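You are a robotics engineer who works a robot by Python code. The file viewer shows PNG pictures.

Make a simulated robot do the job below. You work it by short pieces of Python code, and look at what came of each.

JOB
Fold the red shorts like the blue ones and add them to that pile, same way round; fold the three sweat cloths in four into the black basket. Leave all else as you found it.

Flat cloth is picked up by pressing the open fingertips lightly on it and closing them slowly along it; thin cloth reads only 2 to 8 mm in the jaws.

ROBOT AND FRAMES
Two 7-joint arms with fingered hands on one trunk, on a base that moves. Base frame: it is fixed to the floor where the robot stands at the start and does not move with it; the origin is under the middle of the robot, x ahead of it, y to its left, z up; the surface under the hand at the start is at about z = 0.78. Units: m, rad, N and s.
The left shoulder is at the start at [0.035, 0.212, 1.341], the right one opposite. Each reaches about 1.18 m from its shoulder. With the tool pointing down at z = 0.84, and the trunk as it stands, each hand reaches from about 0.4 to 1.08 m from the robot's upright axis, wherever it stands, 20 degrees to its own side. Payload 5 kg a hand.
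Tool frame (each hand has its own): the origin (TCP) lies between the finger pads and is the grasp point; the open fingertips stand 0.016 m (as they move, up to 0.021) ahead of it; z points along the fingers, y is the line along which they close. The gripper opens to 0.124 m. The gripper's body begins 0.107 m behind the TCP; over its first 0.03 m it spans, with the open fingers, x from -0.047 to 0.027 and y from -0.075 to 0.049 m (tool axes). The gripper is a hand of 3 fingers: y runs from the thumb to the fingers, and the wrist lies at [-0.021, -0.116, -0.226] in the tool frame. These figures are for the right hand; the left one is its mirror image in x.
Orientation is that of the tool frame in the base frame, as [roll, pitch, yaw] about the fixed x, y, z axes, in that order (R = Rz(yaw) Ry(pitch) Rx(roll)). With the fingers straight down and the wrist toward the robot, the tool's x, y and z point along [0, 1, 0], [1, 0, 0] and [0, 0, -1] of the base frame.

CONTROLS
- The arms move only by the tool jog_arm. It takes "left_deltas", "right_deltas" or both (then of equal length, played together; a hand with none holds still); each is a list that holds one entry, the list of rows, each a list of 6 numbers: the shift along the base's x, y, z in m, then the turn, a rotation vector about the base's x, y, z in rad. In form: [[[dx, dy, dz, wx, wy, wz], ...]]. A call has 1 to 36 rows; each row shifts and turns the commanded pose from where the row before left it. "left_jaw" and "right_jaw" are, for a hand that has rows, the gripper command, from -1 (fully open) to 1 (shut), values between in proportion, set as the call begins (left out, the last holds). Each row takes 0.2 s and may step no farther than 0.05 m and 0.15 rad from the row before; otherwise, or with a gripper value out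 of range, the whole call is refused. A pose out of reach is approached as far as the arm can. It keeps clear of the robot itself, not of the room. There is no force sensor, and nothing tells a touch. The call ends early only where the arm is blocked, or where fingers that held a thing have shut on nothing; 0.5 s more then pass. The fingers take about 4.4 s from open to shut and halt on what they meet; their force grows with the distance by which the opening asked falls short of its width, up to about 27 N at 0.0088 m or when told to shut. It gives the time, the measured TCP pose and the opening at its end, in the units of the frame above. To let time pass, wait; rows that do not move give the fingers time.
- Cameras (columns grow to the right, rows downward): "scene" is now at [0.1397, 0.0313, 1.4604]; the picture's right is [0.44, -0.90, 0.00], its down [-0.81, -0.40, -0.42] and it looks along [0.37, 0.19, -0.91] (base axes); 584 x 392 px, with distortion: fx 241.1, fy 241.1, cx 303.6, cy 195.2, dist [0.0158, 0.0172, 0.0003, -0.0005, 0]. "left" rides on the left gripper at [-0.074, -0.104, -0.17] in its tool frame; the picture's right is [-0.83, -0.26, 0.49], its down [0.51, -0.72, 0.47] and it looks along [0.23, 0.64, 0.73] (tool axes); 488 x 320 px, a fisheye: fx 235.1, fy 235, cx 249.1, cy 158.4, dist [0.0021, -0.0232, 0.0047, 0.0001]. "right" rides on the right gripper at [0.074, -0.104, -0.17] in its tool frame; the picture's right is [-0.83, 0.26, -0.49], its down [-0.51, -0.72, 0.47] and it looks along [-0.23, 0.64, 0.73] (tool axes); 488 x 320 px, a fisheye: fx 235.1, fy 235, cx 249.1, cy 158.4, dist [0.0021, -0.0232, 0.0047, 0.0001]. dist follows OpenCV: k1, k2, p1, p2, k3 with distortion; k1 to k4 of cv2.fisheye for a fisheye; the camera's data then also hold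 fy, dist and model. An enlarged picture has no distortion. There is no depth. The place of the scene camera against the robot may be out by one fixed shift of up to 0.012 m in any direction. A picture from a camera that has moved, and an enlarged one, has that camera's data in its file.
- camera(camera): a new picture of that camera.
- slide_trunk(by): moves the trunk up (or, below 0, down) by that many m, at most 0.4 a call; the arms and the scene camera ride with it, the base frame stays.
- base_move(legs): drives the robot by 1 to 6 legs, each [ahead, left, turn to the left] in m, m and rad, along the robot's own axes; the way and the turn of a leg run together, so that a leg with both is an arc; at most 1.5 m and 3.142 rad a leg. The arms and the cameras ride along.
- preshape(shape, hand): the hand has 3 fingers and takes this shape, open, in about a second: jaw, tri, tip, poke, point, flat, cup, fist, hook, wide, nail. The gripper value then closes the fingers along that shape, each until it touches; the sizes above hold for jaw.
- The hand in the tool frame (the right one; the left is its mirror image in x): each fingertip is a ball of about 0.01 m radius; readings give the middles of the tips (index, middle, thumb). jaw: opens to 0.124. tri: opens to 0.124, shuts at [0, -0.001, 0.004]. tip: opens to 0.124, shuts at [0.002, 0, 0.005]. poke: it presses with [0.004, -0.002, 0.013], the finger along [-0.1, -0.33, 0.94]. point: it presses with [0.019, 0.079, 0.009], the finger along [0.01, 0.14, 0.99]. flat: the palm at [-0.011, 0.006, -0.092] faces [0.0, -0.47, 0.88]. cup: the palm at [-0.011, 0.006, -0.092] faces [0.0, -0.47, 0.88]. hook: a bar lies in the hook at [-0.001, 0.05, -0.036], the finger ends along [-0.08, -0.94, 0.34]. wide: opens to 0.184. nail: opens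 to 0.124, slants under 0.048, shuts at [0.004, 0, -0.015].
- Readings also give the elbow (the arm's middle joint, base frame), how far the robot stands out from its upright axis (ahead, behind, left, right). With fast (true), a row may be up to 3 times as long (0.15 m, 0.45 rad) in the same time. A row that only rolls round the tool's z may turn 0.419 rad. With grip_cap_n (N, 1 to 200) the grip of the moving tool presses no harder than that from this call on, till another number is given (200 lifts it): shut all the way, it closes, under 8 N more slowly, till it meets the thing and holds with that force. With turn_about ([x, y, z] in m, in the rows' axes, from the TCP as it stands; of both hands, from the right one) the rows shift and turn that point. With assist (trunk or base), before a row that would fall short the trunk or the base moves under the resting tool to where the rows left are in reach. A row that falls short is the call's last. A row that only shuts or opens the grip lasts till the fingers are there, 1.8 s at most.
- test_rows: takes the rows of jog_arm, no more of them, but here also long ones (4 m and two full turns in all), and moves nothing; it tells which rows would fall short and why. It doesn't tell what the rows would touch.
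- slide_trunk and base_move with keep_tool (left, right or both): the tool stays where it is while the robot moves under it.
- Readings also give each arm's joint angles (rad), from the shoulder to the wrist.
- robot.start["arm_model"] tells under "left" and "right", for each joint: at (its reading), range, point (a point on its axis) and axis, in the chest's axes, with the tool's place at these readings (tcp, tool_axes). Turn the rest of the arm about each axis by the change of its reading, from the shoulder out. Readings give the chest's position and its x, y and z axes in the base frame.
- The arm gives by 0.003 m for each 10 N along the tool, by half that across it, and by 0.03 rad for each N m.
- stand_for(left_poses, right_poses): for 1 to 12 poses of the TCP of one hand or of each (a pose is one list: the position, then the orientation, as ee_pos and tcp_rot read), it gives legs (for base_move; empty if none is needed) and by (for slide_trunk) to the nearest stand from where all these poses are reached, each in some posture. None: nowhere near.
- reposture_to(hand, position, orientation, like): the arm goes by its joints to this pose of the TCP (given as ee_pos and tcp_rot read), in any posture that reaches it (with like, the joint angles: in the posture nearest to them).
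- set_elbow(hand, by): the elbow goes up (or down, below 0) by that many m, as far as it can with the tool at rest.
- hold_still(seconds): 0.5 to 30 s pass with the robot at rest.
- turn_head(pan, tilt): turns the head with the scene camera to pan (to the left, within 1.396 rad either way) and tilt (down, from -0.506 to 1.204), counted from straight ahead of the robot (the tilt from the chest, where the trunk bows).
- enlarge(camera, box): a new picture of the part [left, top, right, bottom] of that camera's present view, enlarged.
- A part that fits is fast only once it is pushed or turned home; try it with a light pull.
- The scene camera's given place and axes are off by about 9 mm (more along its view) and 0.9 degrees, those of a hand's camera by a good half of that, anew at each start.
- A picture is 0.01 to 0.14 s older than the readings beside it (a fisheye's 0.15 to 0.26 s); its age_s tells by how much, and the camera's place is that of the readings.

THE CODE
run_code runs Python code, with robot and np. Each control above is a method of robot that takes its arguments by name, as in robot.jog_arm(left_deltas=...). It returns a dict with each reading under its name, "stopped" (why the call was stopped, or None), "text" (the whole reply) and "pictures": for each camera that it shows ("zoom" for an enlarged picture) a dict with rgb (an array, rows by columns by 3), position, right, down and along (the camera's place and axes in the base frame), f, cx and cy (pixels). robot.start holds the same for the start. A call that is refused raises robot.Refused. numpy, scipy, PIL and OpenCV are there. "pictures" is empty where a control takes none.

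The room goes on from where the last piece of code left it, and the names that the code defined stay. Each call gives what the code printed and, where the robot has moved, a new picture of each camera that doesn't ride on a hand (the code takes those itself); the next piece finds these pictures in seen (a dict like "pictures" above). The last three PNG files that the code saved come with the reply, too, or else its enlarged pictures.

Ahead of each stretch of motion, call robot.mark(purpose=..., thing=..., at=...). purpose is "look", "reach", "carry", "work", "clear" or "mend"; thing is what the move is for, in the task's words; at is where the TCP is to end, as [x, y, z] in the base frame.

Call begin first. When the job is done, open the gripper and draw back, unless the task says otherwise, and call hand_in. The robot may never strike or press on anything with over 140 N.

Request:
begin()

```text
The code runs in /workdir/runs/start0.
time: 0.0
left_ee_pos: [0.725, 0.3625, 0.9407]
left_tcp_rot: [-3.133, 0.0, 1.569]
left_gripper_width: 0.1236
left_shape: jaw
left_fingertips: [[-0.0093, 0.0711, 0.0036], [0.0159, 0.0705, 0.0059], [0.0005, -0.0719, 0.0028]]
left_joint angles: [0.644, 0.326, 0.091, 1.808, 0.339, -1.564, -0.009]
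left_elbow: [0.2349, 0.368, 0.934]
right_ee_pos: [0.6703, -0.1835, 0.9782]
right_tcp_rot: [3.14, 0.0, 1.573]
right_gripper_width: 0.1236
right_shape: jaw
right_fingertips: [[0.0099, 0.0707, 0.0042], [-0.0163, 0.0715, 0.0056], [-0.0001, -0.0715, 0.0013]]
right_joint angles: [1.025, 0.827, -0.878, 2.056, -2.552, 1.449, -2.199]
right_elbow: [0.2879, -0.5448, 1.1071]
trunk travel left (down, up): [-0.525, 0.039]
robot x, y, heading: [0.0034, -0.0011, -0.003]
stands out: [0.82, 0.26, 0.46, 0.64]
chest position: [0.0155, 0.0001, 1.3464]
chest axes: [[0.9644, 0.0, -0.2644], [0.0, 1.0, 0.0], [0.2644, 0.0, 0.9644]]
head pan, tilt: [0.459, 1.14]
at 0 s; pictures: scene
```

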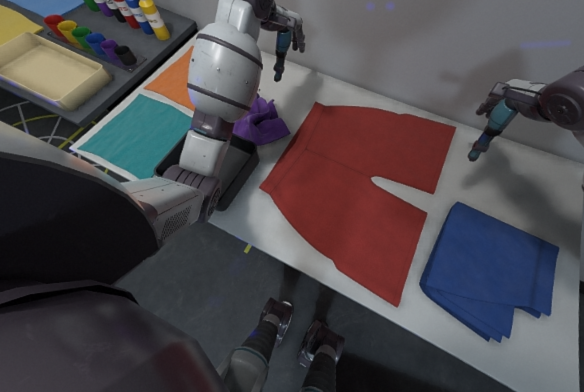

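```python
import json, os
from PIL import Image
print(os.getcwd())
def show(d, depth=0):
    for k,v in d.items():
        if k=='pictures':
            for c,p in v.items():
                print(c,{kk:(vv if kk!='rgb' else vv.shape) for kk,vv in p.items()})
        elif k!='text':
            print(k,v)
show(robot.start)
for c in ['left','right']:
    r=robot.camera(camera=c)
    Image.fromarray(r['pictures'][c]['rgb']).resize((976,640),Image.LANCZOS).save(c+'.png')
    show({'pictures':r['pictures']})
r=robot.camera(camera='scene')
Image.fromarray(r['pictures']['scene']['rgb']).resize((1752,1176),Image.LANCZOS).save('scene.png')
print(r['text'])
print([m for m in dir(robot) if not m.startswith('_')])
```

```text
/workdir/runs/start0
stopped None
time 0.0
left_ee_pos [0.725, 0.3625, 0.9407]
left_tcp_rot [-3.133, 0.0, 1.569]
left_gripper_width 0.1236
left_shape jaw
left_fingertips [[-0.0093, 0.0711, 0.0036], [0.0159, 0.0705, 0.0059], [0.0005, -0.0719, 0.0028]]
left_joint angles [0.644, 0.326, 0.091, 1.808, 0.339, -1.564, -0.009]
left_elbow [0.2349, 0.368, 0.934]
right_ee_pos [0.6703, -0.1835, 0.9782]
right_tcp_rot [3.14, 0.0, 1.573]
right_gripper_width 0.1236
right_shape jaw
right_fingertips [[0.0099, 0.0707, 0.0042], [-0.0163, 0.0715, 0.0056], [-0.0001, -0.0715, 0.0013]]
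right_joint angles [1.025, 0.827, -0.878, 2.056, -2.552, 1.449, -2.199]
right_elbow [0.2879, -0.5448, 1.1071]
trunk travel left (down, up) [-0.525, 0.039]
robot x, y, heading [0.0034, -0.0011, -0.003]
stands out [0.82, 0.26, 0.46, 0.64]
chest position [0.0155, 0.0001, 1.3464]
chest axes [[0.9644, 0.0, -0.2644], [0.0, 1.0, 0.0], [0.2644, 0.0, 0.9644]]
head pan, tilt [0.459, 1.14]
scene {'position': array([0.1397, 0.0313, 1.4604]), 'right': array([ 0.4431, -0.8965,  0.    ]), 'down': array([-0.8145, -0.4025, -0.4177]), 'along': array([ 0.3745,  0.1851, -0.9086]), 'f': 241.1, 'cx': 303.6, 'cy': 195.2, 'fy': 241.1, 'dist': array([ 0.0158,  0.0172,  0.0003, -0.0005,  0.    ]), 'model': 'radial', 'age_s': 0.04, 'rgb': (392, 584, 3)}
right {'position': array([ 0.5662, -0.1104,  1.148 ]), 'right': array([ 0.2617, -0.829 ,  0.4942]), 'down': array([-0.7205, -0.5085, -0.4715]), 'along': array([ 0.6422, -0.2327, -0.7304]), 'f': 235.1, 'cx': 249.1, 'cy': 158.4, 'fy': 235.0, 'dist': array([ 0.0021, -0.0232,  0.0047,  0.0001]), 'model': 'fisheye', 'age_s': 0.245, 'rgb': (320, 488, 3)}
left {'position': array([0.6232, 0.2891, 1.1117]), 'right': array([-0.2676, -0.8299, -0.4895]), 'down': array([-0.7243,  0.5083, -0.4659]), 'along': array([ 0.6354,  0.2299, -0.7371]), 'f': 235.1, 'cx': 249.1, 'cy': 158.4, 'fy': 235.0, 'dist': array([ 0.0021, -0.0232,  0.0047,  0.0001]), 'model': 'fisheye', 'age_s': 0.182, 'rgb': (320, 488, 3)}
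arm_model {'left': {'at': [0.64472, 0.3269, 0.09058, 1.80799, 0.33929, -1.56399, -0.00925], 'range': [[-1.15192, 2.96706], [-0.40143, 2.56563], [-2.56563, 2.56563], [0.03491, 2.51327], [-2.86234, 2.86234], [-2.00713, 2.00713], [-3.00197, 3.00197]], 'point': [[0.02, 0.1279, 0.0], [0.02, 0.2117, 0.0], [0.1017, 0.2578, -0.1086], [0.3202, 0.3684, -0.3398], [0.4347, 0.3815, -0.2504], [0.6218, 0.3838, -0.0156], [0.665, 0.3838, -0.0495]], 'axis': [[0.0, -1.0, 0.0], [0.7993, 0.0, 0.6009], [-0.5691, -0.3211, 0.757], [0.2645, -0.9432, -0.2012], [-0.623, -0.0079, -0.7822], [0.0045, -1.0, 0.0065], [-0.7865, 0.0005, 0.6176]], 'slides': [False, False, False, False, False, False, False], 'tcp': [0.7915, 0.3624, -0.2039], 'tool_axes': [[0.0013, 1.0, 0.0008], [0.9666, -0.0014, 0.2564], [0.2564, 0.0005, -0.9666]]}, 'right': {'at': [1.02381, 0.82729, -0.8772, 2.0567, -2.55219, 1.4481, -2.19911], 'range': [[-1.15192, 2.96706], [-0.40143, 2.56563], [-2.56563, 2.56563], [0.03491, 2.51327], [-2.86234, 2.86234], [-2.00713, 2.00713], [-3.00197, 3.00197]], 'point': [[0.02, -0.128, 0.0], [0.02, -0.2117, 0.0], [0.103, -0.3174, -0.0505], [0.3259, -0.5452, -0.1594], [0.4217, -0.4462, -0.1117], [0.5573, -0.2048, 0.0045], [0.6009, -0.2048, -0.029]], 'axis': [[0.0, -1.0, 0.0], [-0.5201, 0.0, -0.8541], [0.5781, -0.7361, -0.3521], [-0.002, -0.4327, 0.9015], [0.4516, 0.804, 0.3869], [-0.4942, 0.5865, -0.6417], [0.7925, 0.0005, -0.6099]], 'slides': [False, False, False, False, False, False, False], 'tcp': [0.7289, -0.1834, -0.1821], 'tool_axes': [[-0.0014, 1.0, -0.001], [0.964, 0.0017, 0.2659], [0.2659, -0.0006, -0.964]]}}
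left {'position': array([0.6232, 0.2891, 1.1117]), 'right': array([-0.2676, -0.8299, -0.4895]), 'down': array([-0.7243,  0.5083, -0.4659]), 'along': array([ 0.6354,  0.2299, -0.7371]), 'f': 235.1, 'cx': 249.1, 'cy': 158.4, 'fy': 235.0, 'dist': array([ 0.0021, -0.0232,  0.0047,  0.0001]), 'model': 'fisheye', 'age_s': 0.182, 'rgb': (320, 488, 3)}
right {'position': array([ 0.5662, -0.1104,  1.148 ]), 'right': array([ 0.2617, -0.829 ,  0.4942]), 'down': array([-0.7205, -0.5085, -0.4715]), 'along': array([ 0.6422, -0.2327, -0.7304]), 'f': 235.1, 'cx': 249.1, 'cy': 158.4, 'fy': 235.0, 'dist': array([ 0.0021, -0.0232,  0.0047,  0.0001]), 'model': 'fisheye', 'age_s': 0.245, 'rgb': (320, 488, 3)}
taken
['Refused', 'start']
at 0 s; pictures: left.png, right.png, scene.png
```

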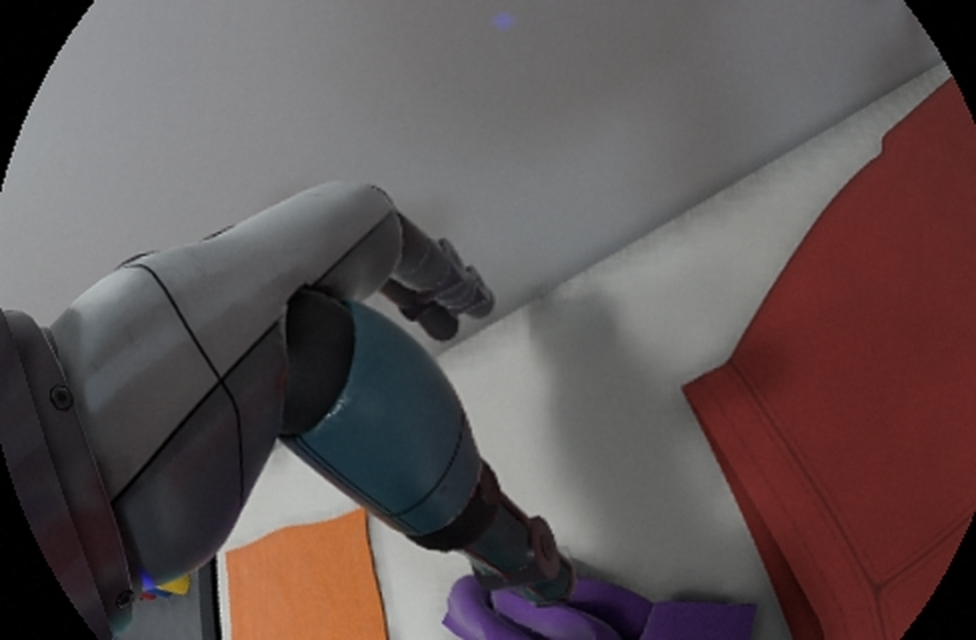

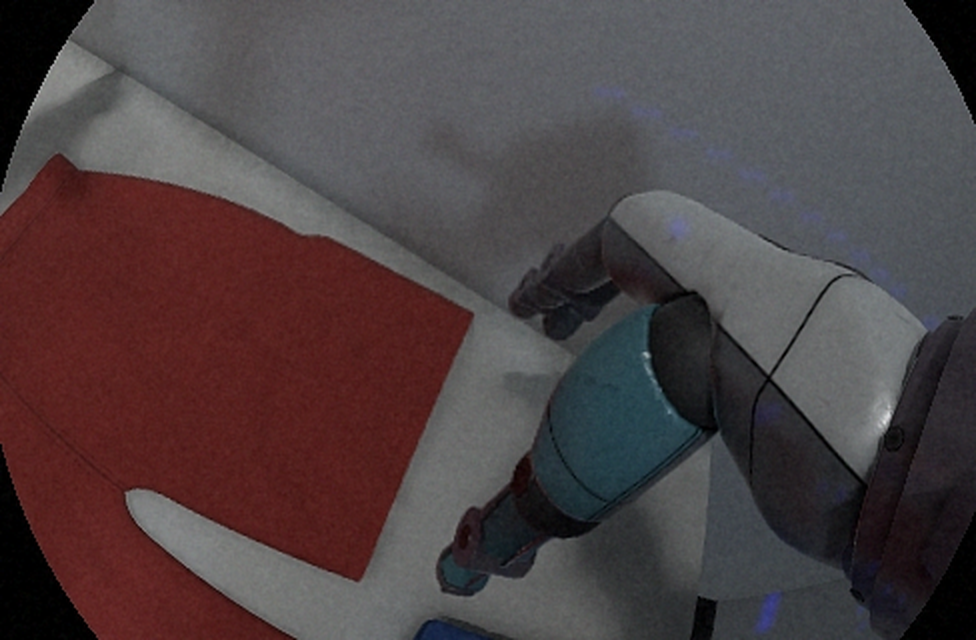

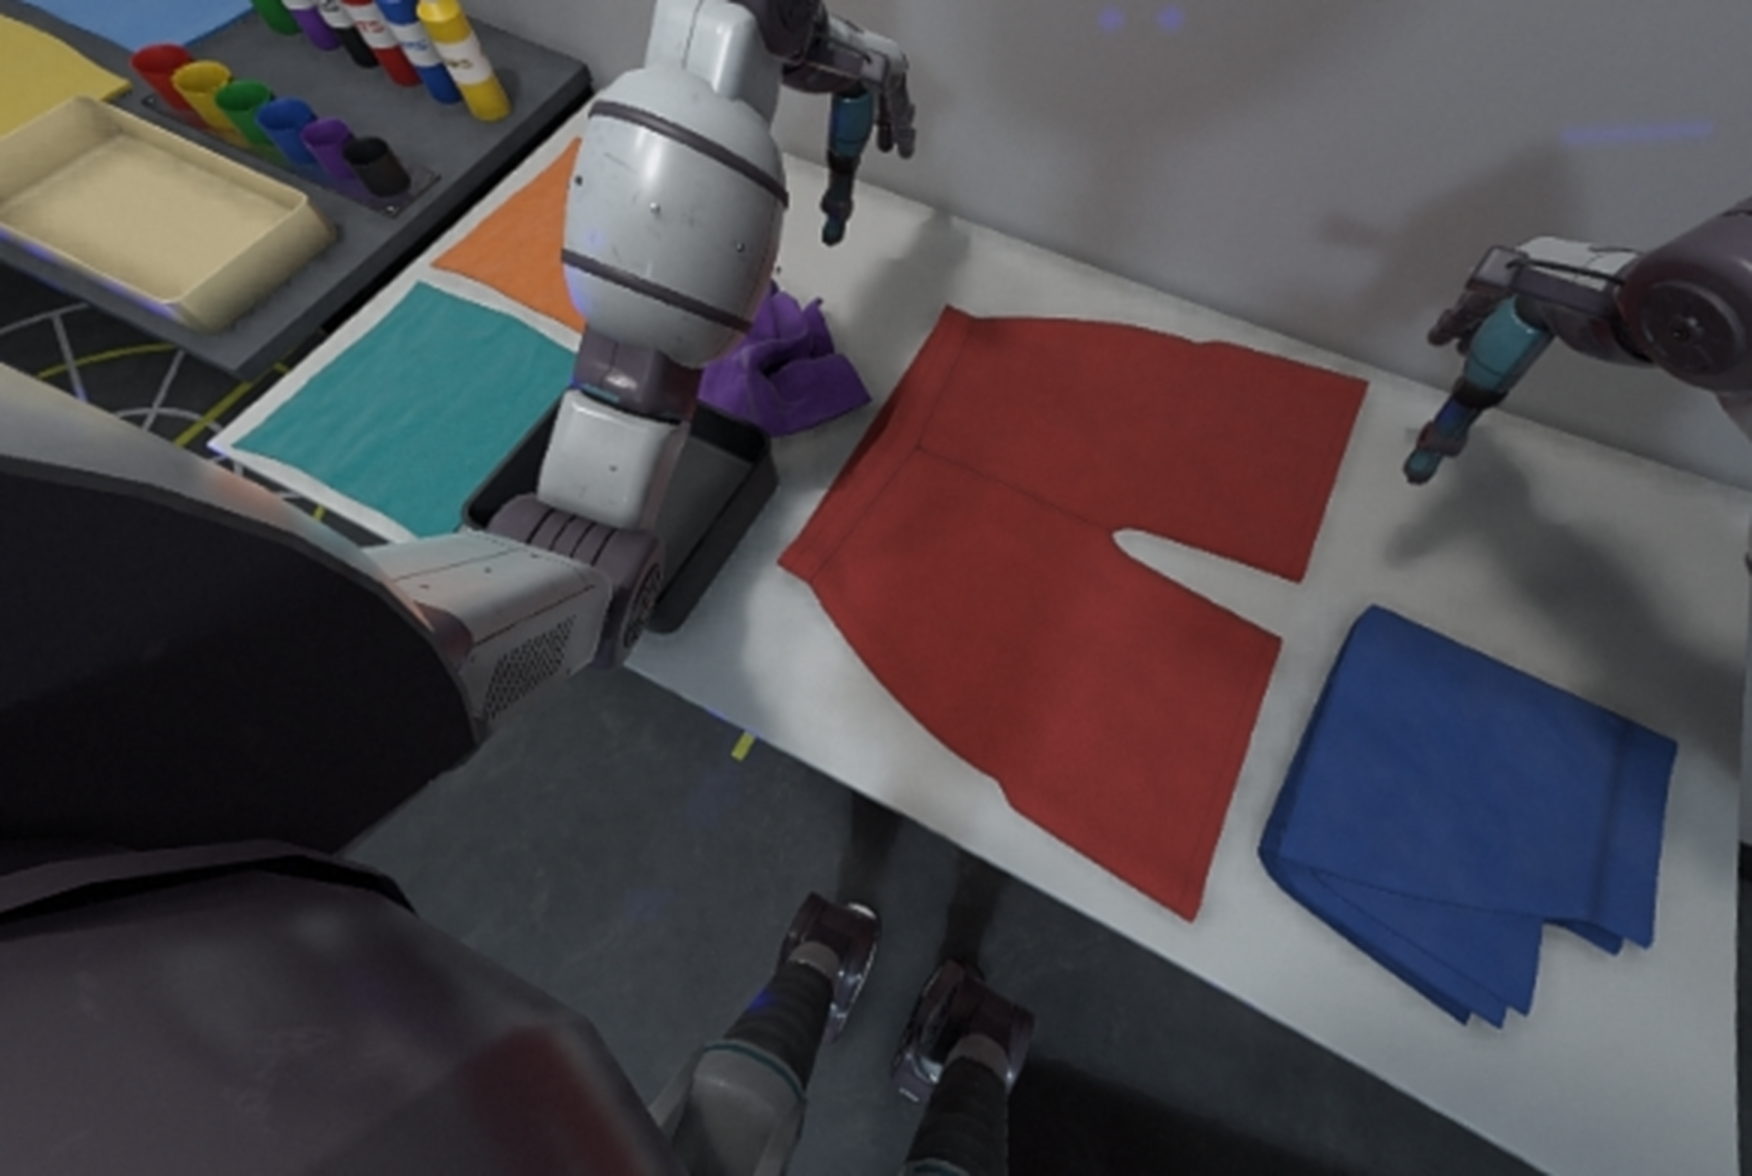

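```python
import cv2
def zoom(box,name,cam='scene'):
    r=robot.enlarge(camera=cam,box=box)
    p=r['pictures']['zoom']
    Image.fromarray(p['rgb']).save(name)
    print(name,{k:(v if k!='rgb' else v.shape) for k,v in p.items()})
    return p
zb=zoom([405,190,575,355],'zb.png')
zr=zoom([245,85,470,320],'zr.png')
zl=zoom([60,30,300,230],'zl.png')
```

```text
zb.png {'position': array([0.1397, 0.0313, 1.4604]), 'right': array([ 0.4431, -0.8965,  0.    ]), 'down': array([-0.8145, -0.4025, -0.4177]), 'along': array([ 0.3745,  0.1851, -0.9086]), 'f': 580.7, 'cx': -113.6, 'cy': 12.3, 'age_s': 0.04, 'rgb': (391, 584, 3)}
zr.png {'position': array([0.1397, 0.0313, 1.4604]), 'right': array([ 0.4431, -0.8965,  0.    ]), 'down': array([-0.8145, -0.4025, -0.4177]), 'along': array([ 0.3745,  0.1851, -0.9086]), 'f': 404.0, 'cx': 202.9, 'cy': 183.7, 'age_s': 0.04, 'rgb': (391, 584, 3)}
zl.png {'position': array([0.1397, 0.0313, 1.4604]), 'right': array([ 0.4431, -0.8965,  0.    ]), 'down': array([-0.8145, -0.4025, -0.4177]), 'along': array([ 0.3745,  0.1851, -0.9086]), 'f': 475.9, 'cx': 528.1, 'cy': 322.8, 'age_s': 0.04, 'rgb': (391, 584, 3)}
at 0 s; pictures: zb.png, zr.png, zl.png
```

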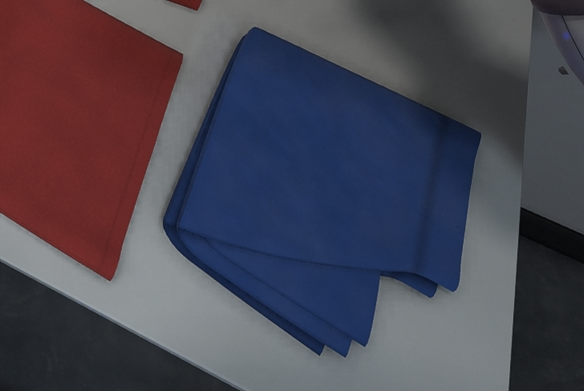

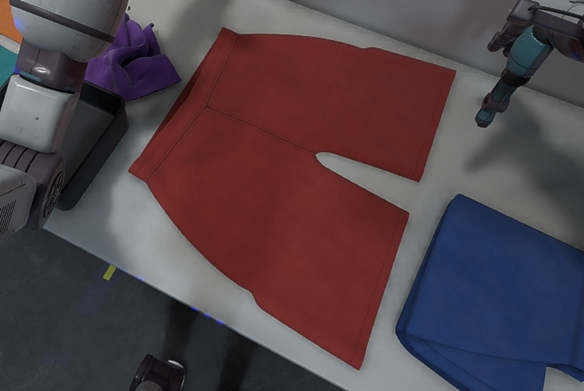

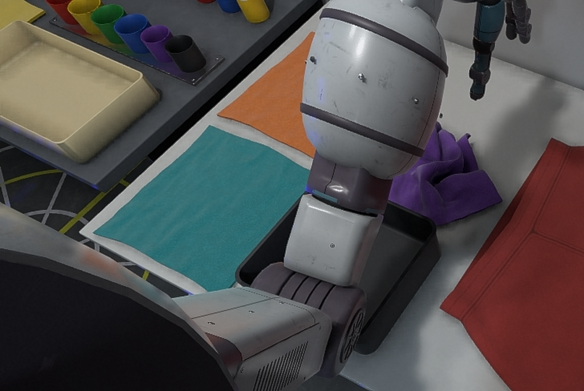

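```python
from scipy.spatial.transform import Rotation as Rot
from PIL import ImageDraw
def proj(p, P):
    P=np.asarray(P,float); sh=P.shape[:-1]; P=P.reshape(-1,3)
    d=P-np.asarray(p['position'])
    x=d@np.asarray(p['right']); y=d@np.asarray(p['down']); z=d@np.asarray(p['along'])
    f=p['f']; fy=p.get('fy',f)
    m=p.get('model',None)
    if m=='fisheye':
        k=p['dist']; r=np.hypot(x,y); th=np.arctan2(r,z)
        td=th*(1+k[0]*th**2+k[1]*th**4+k[2]*th**6+k[3]*th**8)
        s=td/np.maximum(r,1e-9); u=x*s; v=y*s
        bad=th>1.3
    else:
        bad=z<=0.02
        zz=np.where(bad,1,z); u=x/zz; v=y/zz
        if m=='radial':
            k1,k2,p1,p2,k3=p['dist']; r2=u*u+v*v
            bad|=r2>4
            c=1+k1*r2+k2*r2**2+k3*r2**3
            u,v=u*c+2*p1*u*v+p2*(r2+2*u*u), v*c+p1*(r2+2*v*v)+2*p2*u*v
    U=np.stack([f*u+p['cx'],fy*v+p['cy']],-1); U[bad]=-1e4
    return U.reshape(sh+(2,))
def ray(p,uv):
    uv=np.asarray(uv,float).reshape(-1,2)
    f=p['f']; fy=p.get('fy',f); m=p.get('model',None)
    u=(uv[:,0]-p['cx'])/f; v=(uv[:,1]-p['cy'])/fy
    if m=='fisheye':
        k=p['dist']; td=np.hypot(u,v); th=td.copy()
        for i in range(30): th=td/(1+k[0]*th**2+k[1]*th**4+k[2]*th**6+k[3]*th**8)
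        s=np.sin(th)/np.maximum(td,1e-9); d=np.stack([u*s,v*s,np.cos(th)],-1)
    else:
        if m=='radial':
            K=np.eye(3); o=cv2.undistortPoints(np.stack([u,v],-1).reshape(-1,1,2),K,np.asarray(p['dist'],float)).reshape(-1,2); u,v=o[:,0],o[:,1]
        d=np.stack([u,v,np.ones_like(u)],-1)
    R=np.stack([p['right'],p['down'],p['along']],0)
    d=d@R
    return d/np.linalg.norm(d,axis=1,keepdims=True)
def bp(p,uv,z=0.78):
    d=ray(p,uv); o=np.asarray(p['position'])
    t=(z-o[2])/d[:,2]
    return o+d*t[:,None]
def tri(obs):
    A=np.zeros((3,3));b=np.zeros(3)
    for p,uv in obs:
        d=ray(p,uv)[0]; M=np.eye(3)-np.outer(d,d); A+=M; b+=M@np.asarray(p['position'])
    X=np.linalg.solve(A,b)
    return X,[np.round(proj(p,X)-np.asarray(uv),1) for p,uv in obs]
def topview(ps,xr,yr,z=0.78,res=0.001,name=None,grid=0.05,gain=1.3,marks=None):
    # image: up = +x, left = +y
    if isinstance(ps,dict): ps=[ps]
    xs=np.arange(xr[1],xr[0],-res); ys=np.arange(yr[1],yr[0],-res)
    X,Y=np.meshgrid(xs,ys,indexing='ij'); P=np.stack([X,Y,np.full_like(X,z)],-1)
    out=np.zeros(X.shape+(3,),np.uint8)
    for p in ps:
        U=proj(p,P).astype(np.float32); h,w=p['rgb'].shape[:2]
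        im=cv2.remap(np.ascontiguousarray(p['rgb']),U[...,0],U[...,1],cv2.INTER_CUBIC)
        ok=(U[...,0]>=1)&(U[...,0]<=w-2)&(U[...,1]>=1)&(U[...,1]<=h-2)
        out[ok]=im[ok]
    raw=out.copy()
    if name:
        im=Image.fromarray(np.clip(out*gain,0,255).astype(np.uint8)); dr=ImageDraw.Draw(im,'RGBA')
        if grid:
            for gx in np.arange(np.ceil(xr[0]/grid),np.floor(xr[1]/grid)+1)*grid:
                r=(xr[1]-gx)/res; dr.line([0,r,im.width,r],fill=(255,255,0,60)); dr.text((2,r+1),'%.2f'%gx,fill=(255,255,0,255))
            for gy in np.arange(np.ceil(yr[0]/grid),np.floor(yr[1]/grid)+1)*grid:
                c=(yr[1]-gy)/res; dr.line([c,0,c,im.height],fill=(255,255,0,60)); dr.text((c+2,2),'%.2f'%gy,fill=(255,255,0,255))
        if marks is not None:
            for m in marks:
                r=(xr[1]-m[0])/res; c=(yr[1]-m[1])/res; dr.ellipse([c-3,r-3,c+3,r+3],outline=(0,255,0,255))
        im.save(name)
    return raw
def tiles(xr,yr,z=0.78,size=146):
    base=robot.camera(camera='scene')['pictures']['scene']
    xs=np.linspace(*xr,25); ys=np.linspace(*yr,25)
    X,Y=np.meshgrid(xs,ys); U=proj(base,np.stack([X,Y,np.full_like(X,z)],-1)).reshape(-1,2)
    U=U[(U[:,0]>=0)&(U[:,0]<584)&(U[:,1]>=0)&(U[:,1]<392)]
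    w=size;h=size*392/584; out=[base]
    for l in np.arange(U[:,0].min()-3,U[:,0].max()+3,w*0.85):
        for t in np.arange(U[:,1].min()-3,U[:,1].max()+3,h*0.85):
            l2=float(np.clip(l,0,584-w)); t2=float(np.clip(t,0,392-h))
            if ((U[:,0]>l2-5)&(U[:,0]<l2+w+5)&(U[:,1]>t2-5)&(U[:,1]<t2+h+5)).any():
                out.append(robot.enlarge(camera='scene',box=[int(l2),int(t2),int(l2+w),int(t2+h)])['pictures']['zoom'])
    return out
import time
t0=time.time()
T0=tiles((0.1,0.95),(-0.65,1.1),size=195)
print(len(T0),time.time()-t0)
topview(T0,(0.1,0.95),(-0.65,1.1),name='top.png');
topview(T0,(0.15,0.6),(-0.6,-0.1),res=0.0005,name='topb.png',gain=2.0);
```

```text
17 7.305349826812744
at 0 s; pictures: top.png, topb.png
```

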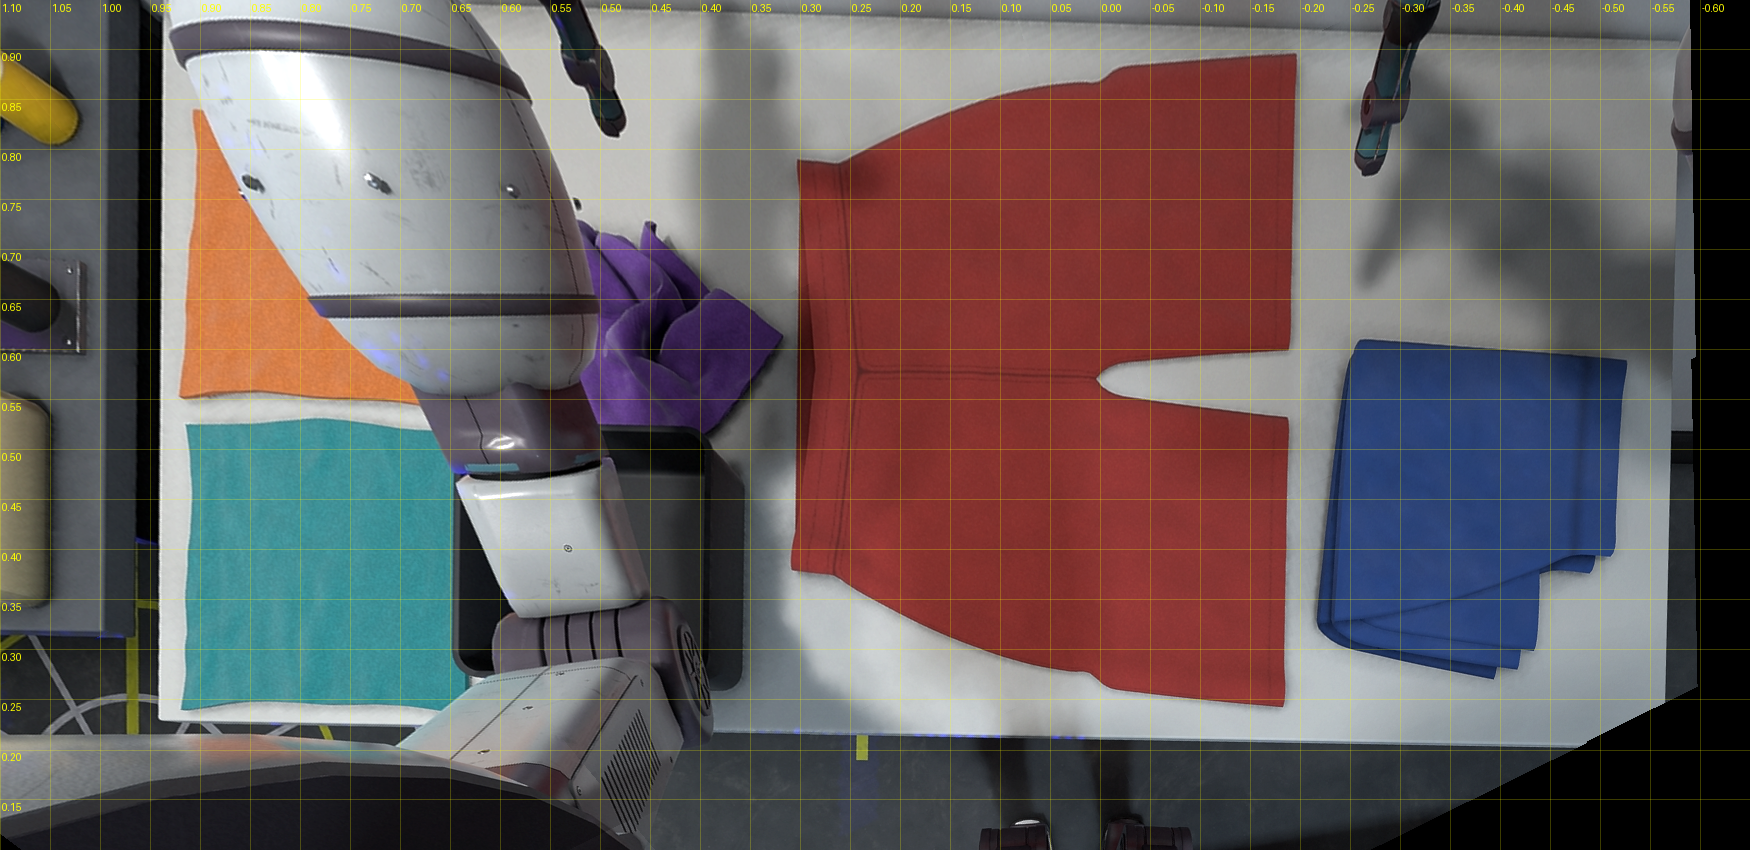

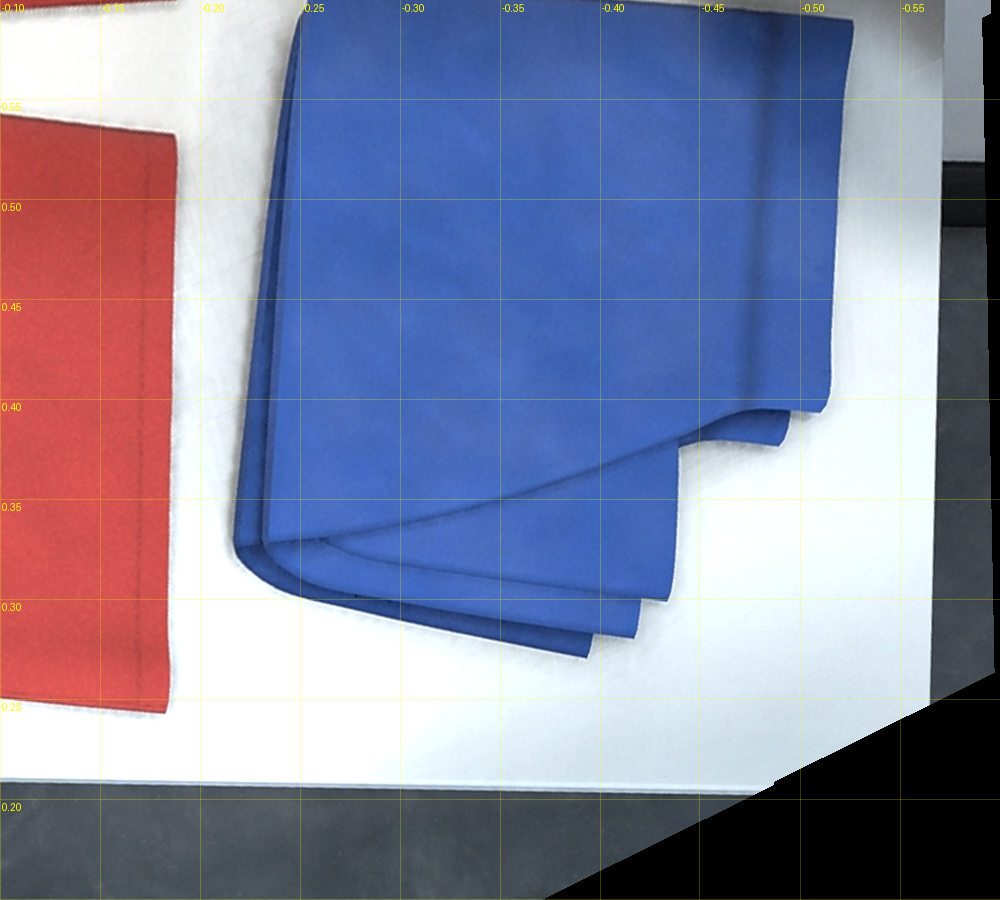

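```python
def zoom2(box,name,cam='scene',gain=2.2,sc=2):
    p=robot.enlarge(camera=cam,box=box)['pictures']['zoom']
    im=Image.fromarray(np.clip(p['rgb']*gain,0,255).astype(np.uint8))
    im.resize((im.width*sc,im.height*sc),Image.LANCZOS).save(name)
    return p
z1=zoom2([470,280,567,345],'z1.png')
z2=zoom2([410,260,507,325],'z2.png')
z3=zoom2([425,195,572,293],'z3.png')
```

```text
at 0 s; pictures: z1.png, z2.png, z3.png
```

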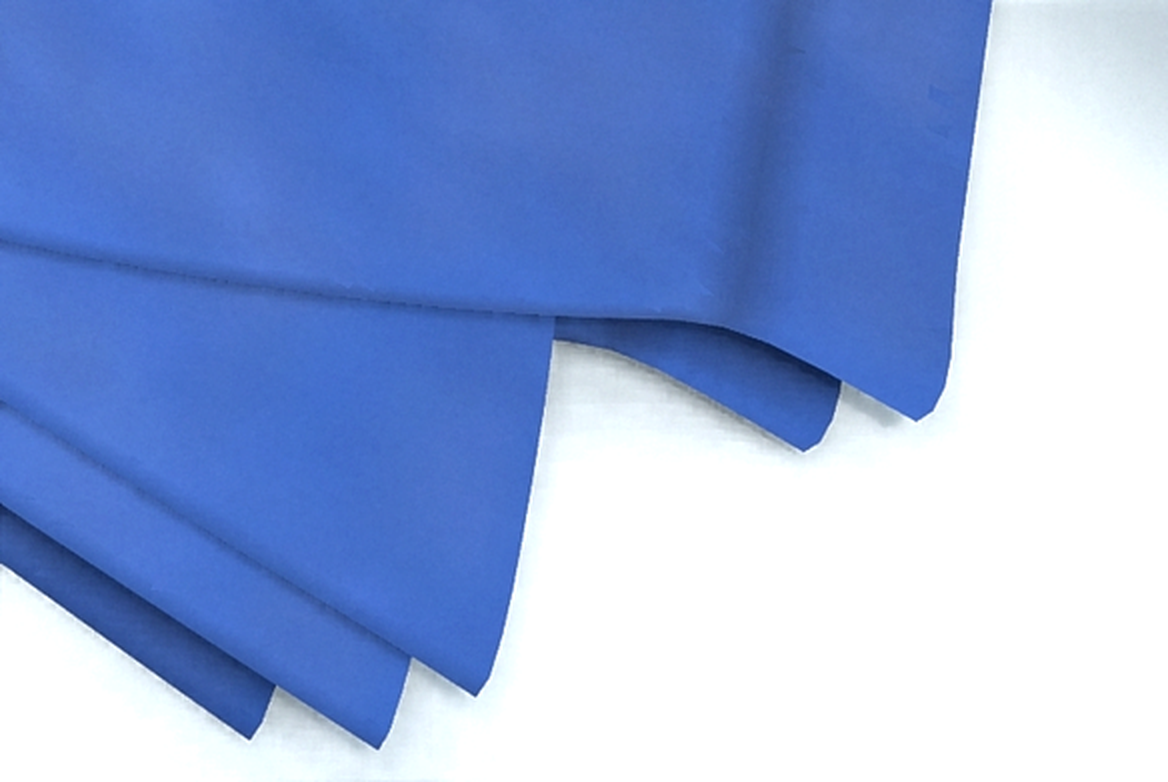

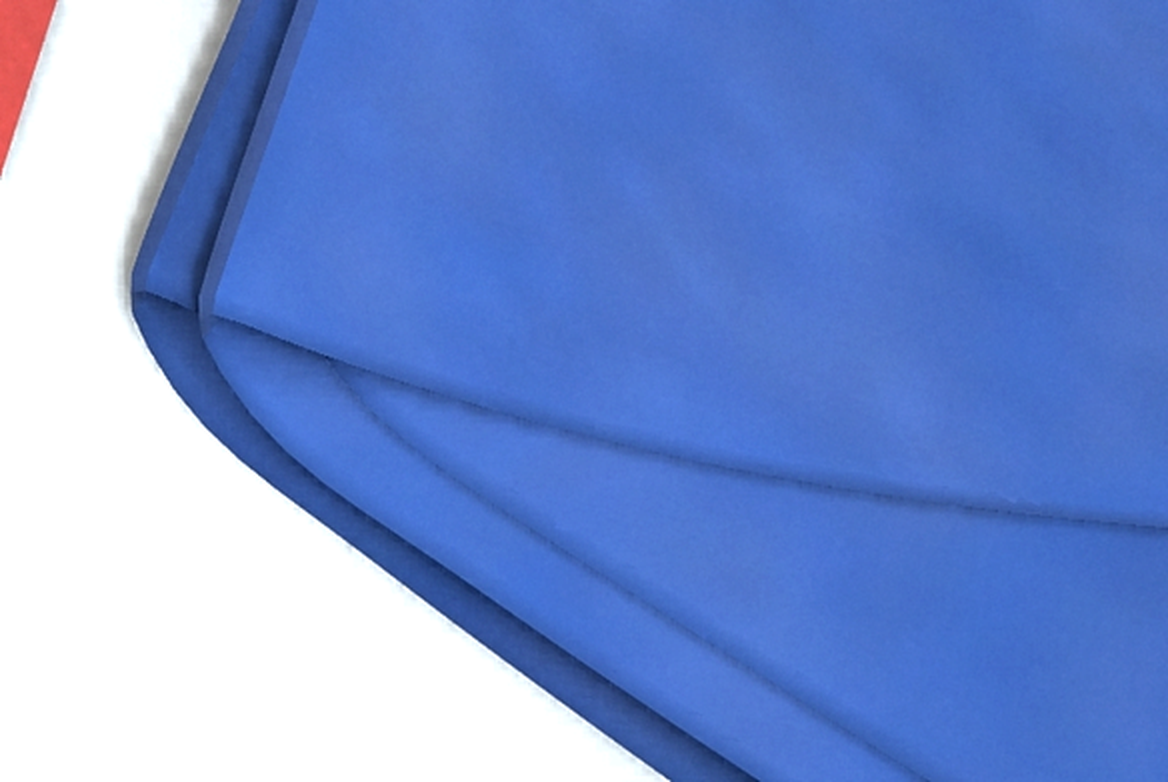

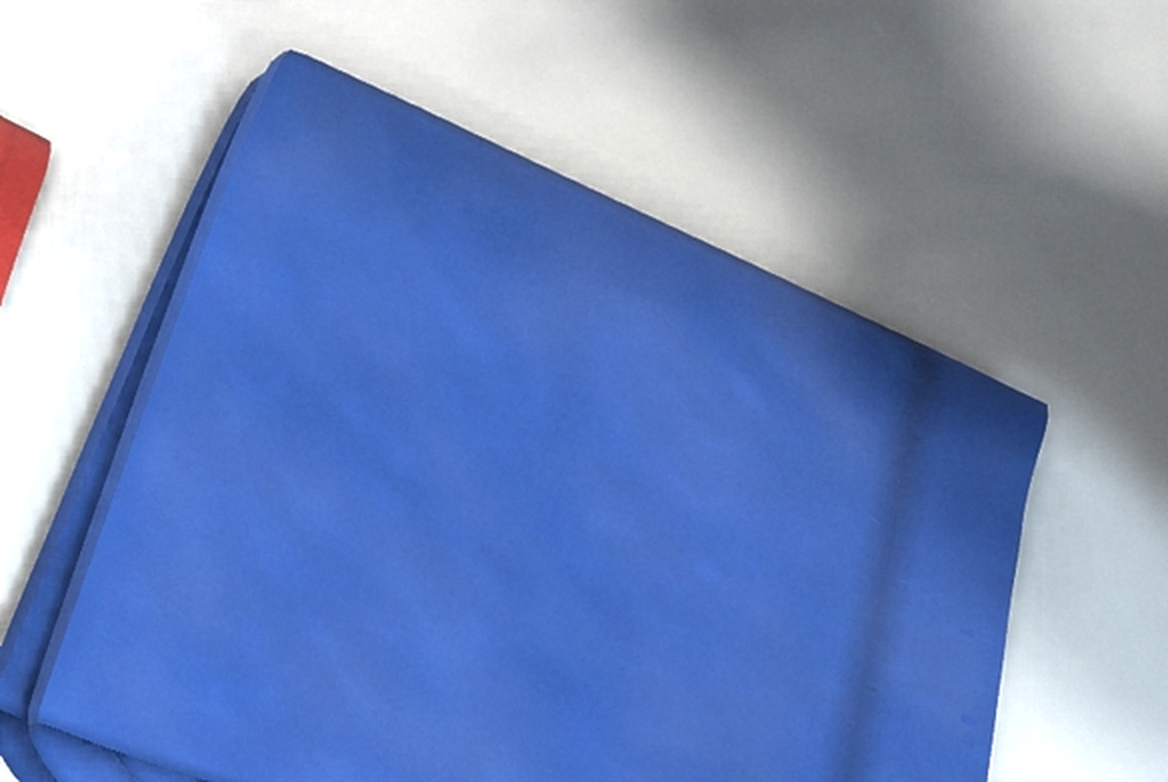

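```python
PL0=robot.camera(camera='left')['pictures']['left']; PR0=robot.camera(camera='right')['pictures']['right']
a=topview(T0,(0.45,1.0),(-0.35,0.95),name='a.png',gain=1.5)
b=topview(PR0,(0.45,1.0),(-0.35,0.95),name='b.png',gain=1.8)
c=topview(PL0,(0.45,1.0),(-0.35,0.95),name='c.png',gain=1.5)
```

```text
at 0 s; pictures: a.png, b.png, c.png
```

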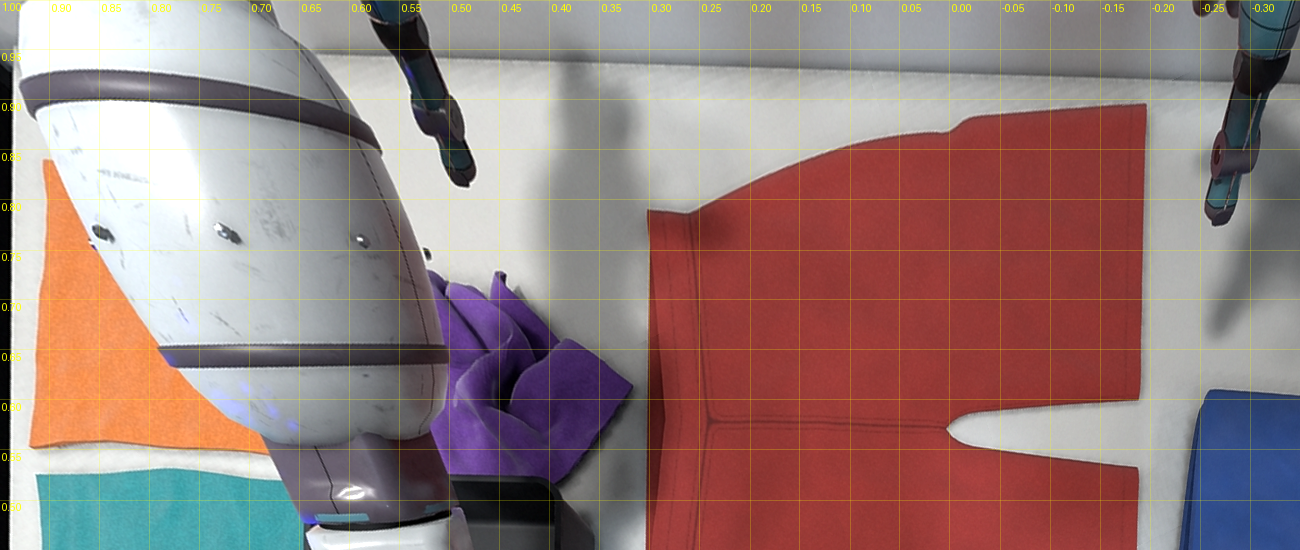

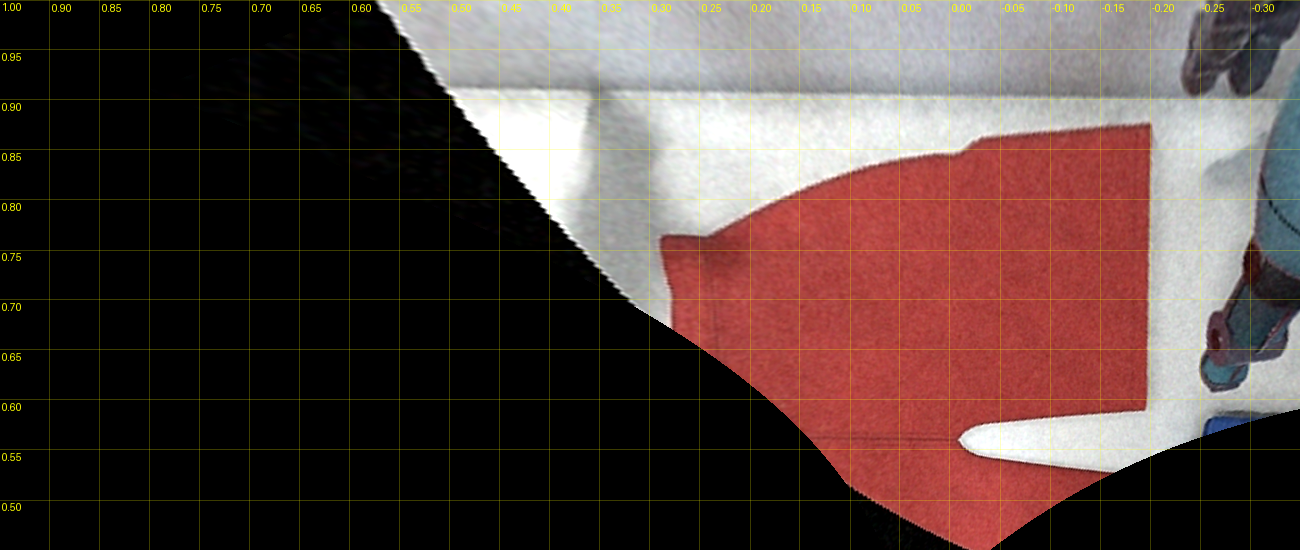

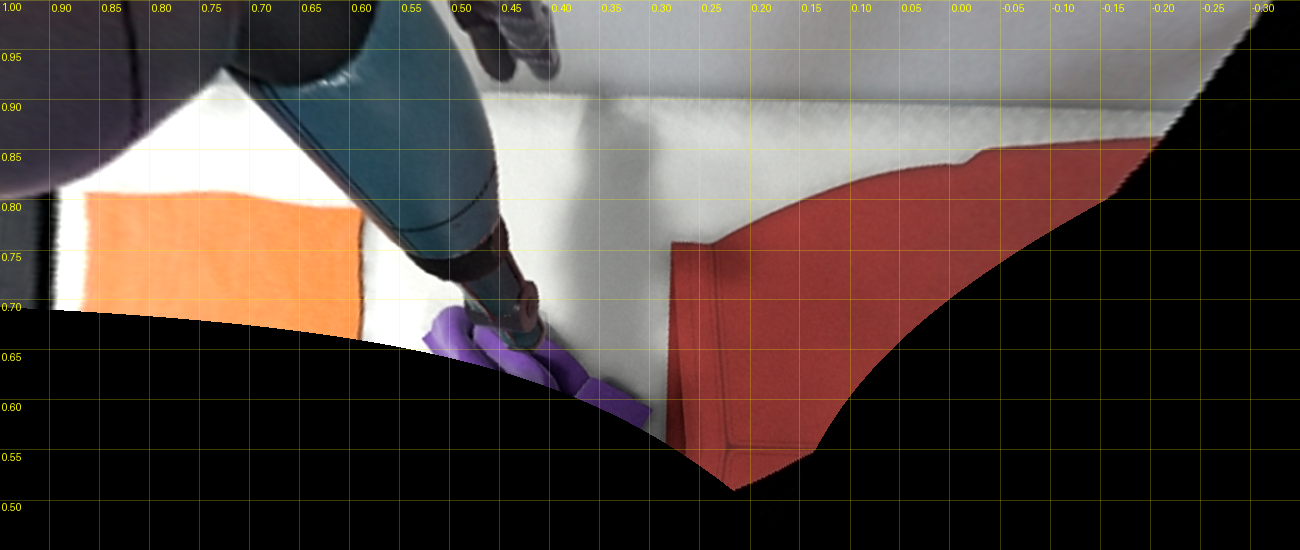

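```python
def Rm(rpy): return Rot.from_euler('xyz',rpy).as_matrix()
def tipsW(st,h):
    R=Rm(st[h+'_tcp_rot']); return np.asarray(st[h+'_ee_pos'])+np.asarray(st[h+'_fingertips'])@R.T
def zoom_at(cam,P,half,base=None):
    if base is None: base=robot.camera(camera=cam)['pictures'][cam]
    u=proj(base,P); H,W=base['rgb'].shape[:2]
    hh=half*H/W
    l=int(np.clip(u[0]-half,0,W-2*half)); t=int(np.clip(u[1]-hh,0,H-2*hh))
    return robot.enlarge(camera=cam,box=[l,t,int(l+2*half),int(t+2*hh)])['pictures']['zoom']
def overlay(p,pts,rad=0.01,gain=2.0):
    im=Image.fromarray(np.clip(p['rgb']*gain,0,255).astype(np.uint8)); dr=ImageDraw.Draw(im)
    for P in pts:
        u=proj(p,P); d=(P-p['position'])@p['along']; r=p['f']*rad/d
        dr.ellipse([u[0]-r,u[1]-r,u[0]+r,u[1]+r],outline=(0,255,0)); dr.point([u[0],u[1]],fill=(0,255,0))
        print(np.round(u,1),round(r,1),end='; ')
    print()
    return im
S0=robot.start
ZZ={}
def sheet(ims,cols,name):
    w=max(i.width for i in ims); h=max(i.height for i in ims); rows=(len(ims)+cols-1)//cols
    s=Image.new('RGB',(w*cols,h*rows))
    for k,i in enumerate(ims): s.paste(i,((k%cols)*w,(k//cols)*h))
    s.save(name)
ims=[]
for h in ['left','right']:
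    tw=tipsW(S0,h); p=zoom_at('scene',tw.mean(0),49); ZZ['s'+h]=p; ims.append(overlay(p,tw))
sheet(ims,2,'a.png')
ims=[]
for h in ['left','right']:
    tw=tipsW(S0,h)
    for k,P in enumerate([tw[:2].mean(0),tw[2]]):
        p=zoom_at(h,P,45); ZZ[h+str(k)]=p; ims.append(overlay(p,tw)); print(p['rgb'].shape,p['f'],p['cx'],p['cy'],p['along'])
sheet(ims,2,'b.png')
```

```text
[353.2 149.4] 18.5; [311.3 140.3] 18.3; [210.1 310. ] 19.8; 
[287.7 114.9] 23.1; [348.6 136.7] 23.3; [255.7 370. ] 25.5; 
[299.8 211.5] 48.8; [208.3 280.9] 47.5; [482.2 997.3] 75.7; 
(488, 488, 3) 1238.9 366.1 265.5 [ 0.6354  0.2299 -0.7371]
[  82.1 -447.5] 41.6; [   4.1 -388.4] 40.5; [237.6 222.2] 64.5; 
(488, 488, 3) 1055.8 138.6 -401.5 [ 0.6354  0.2299 -0.7371]
[192.6 212.7] 48.9; [291.6 277.8] 47.4; [ 17.4 990.1] 76.1; 
(488, 488, 3) 1240.6 133.6 270.8 [ 0.6422 -0.2327 -0.7304]
[ 406.1 -440.9] 41.7; [ 490.7 -385.3] 40.5; [256.5 223.1] 65.0; 
(488, 488, 3) 1059.7 355.7 -391.3 [ 0.6422 -0.2327 -0.7304]
at 0 s; pictures: a.png, b.png
```

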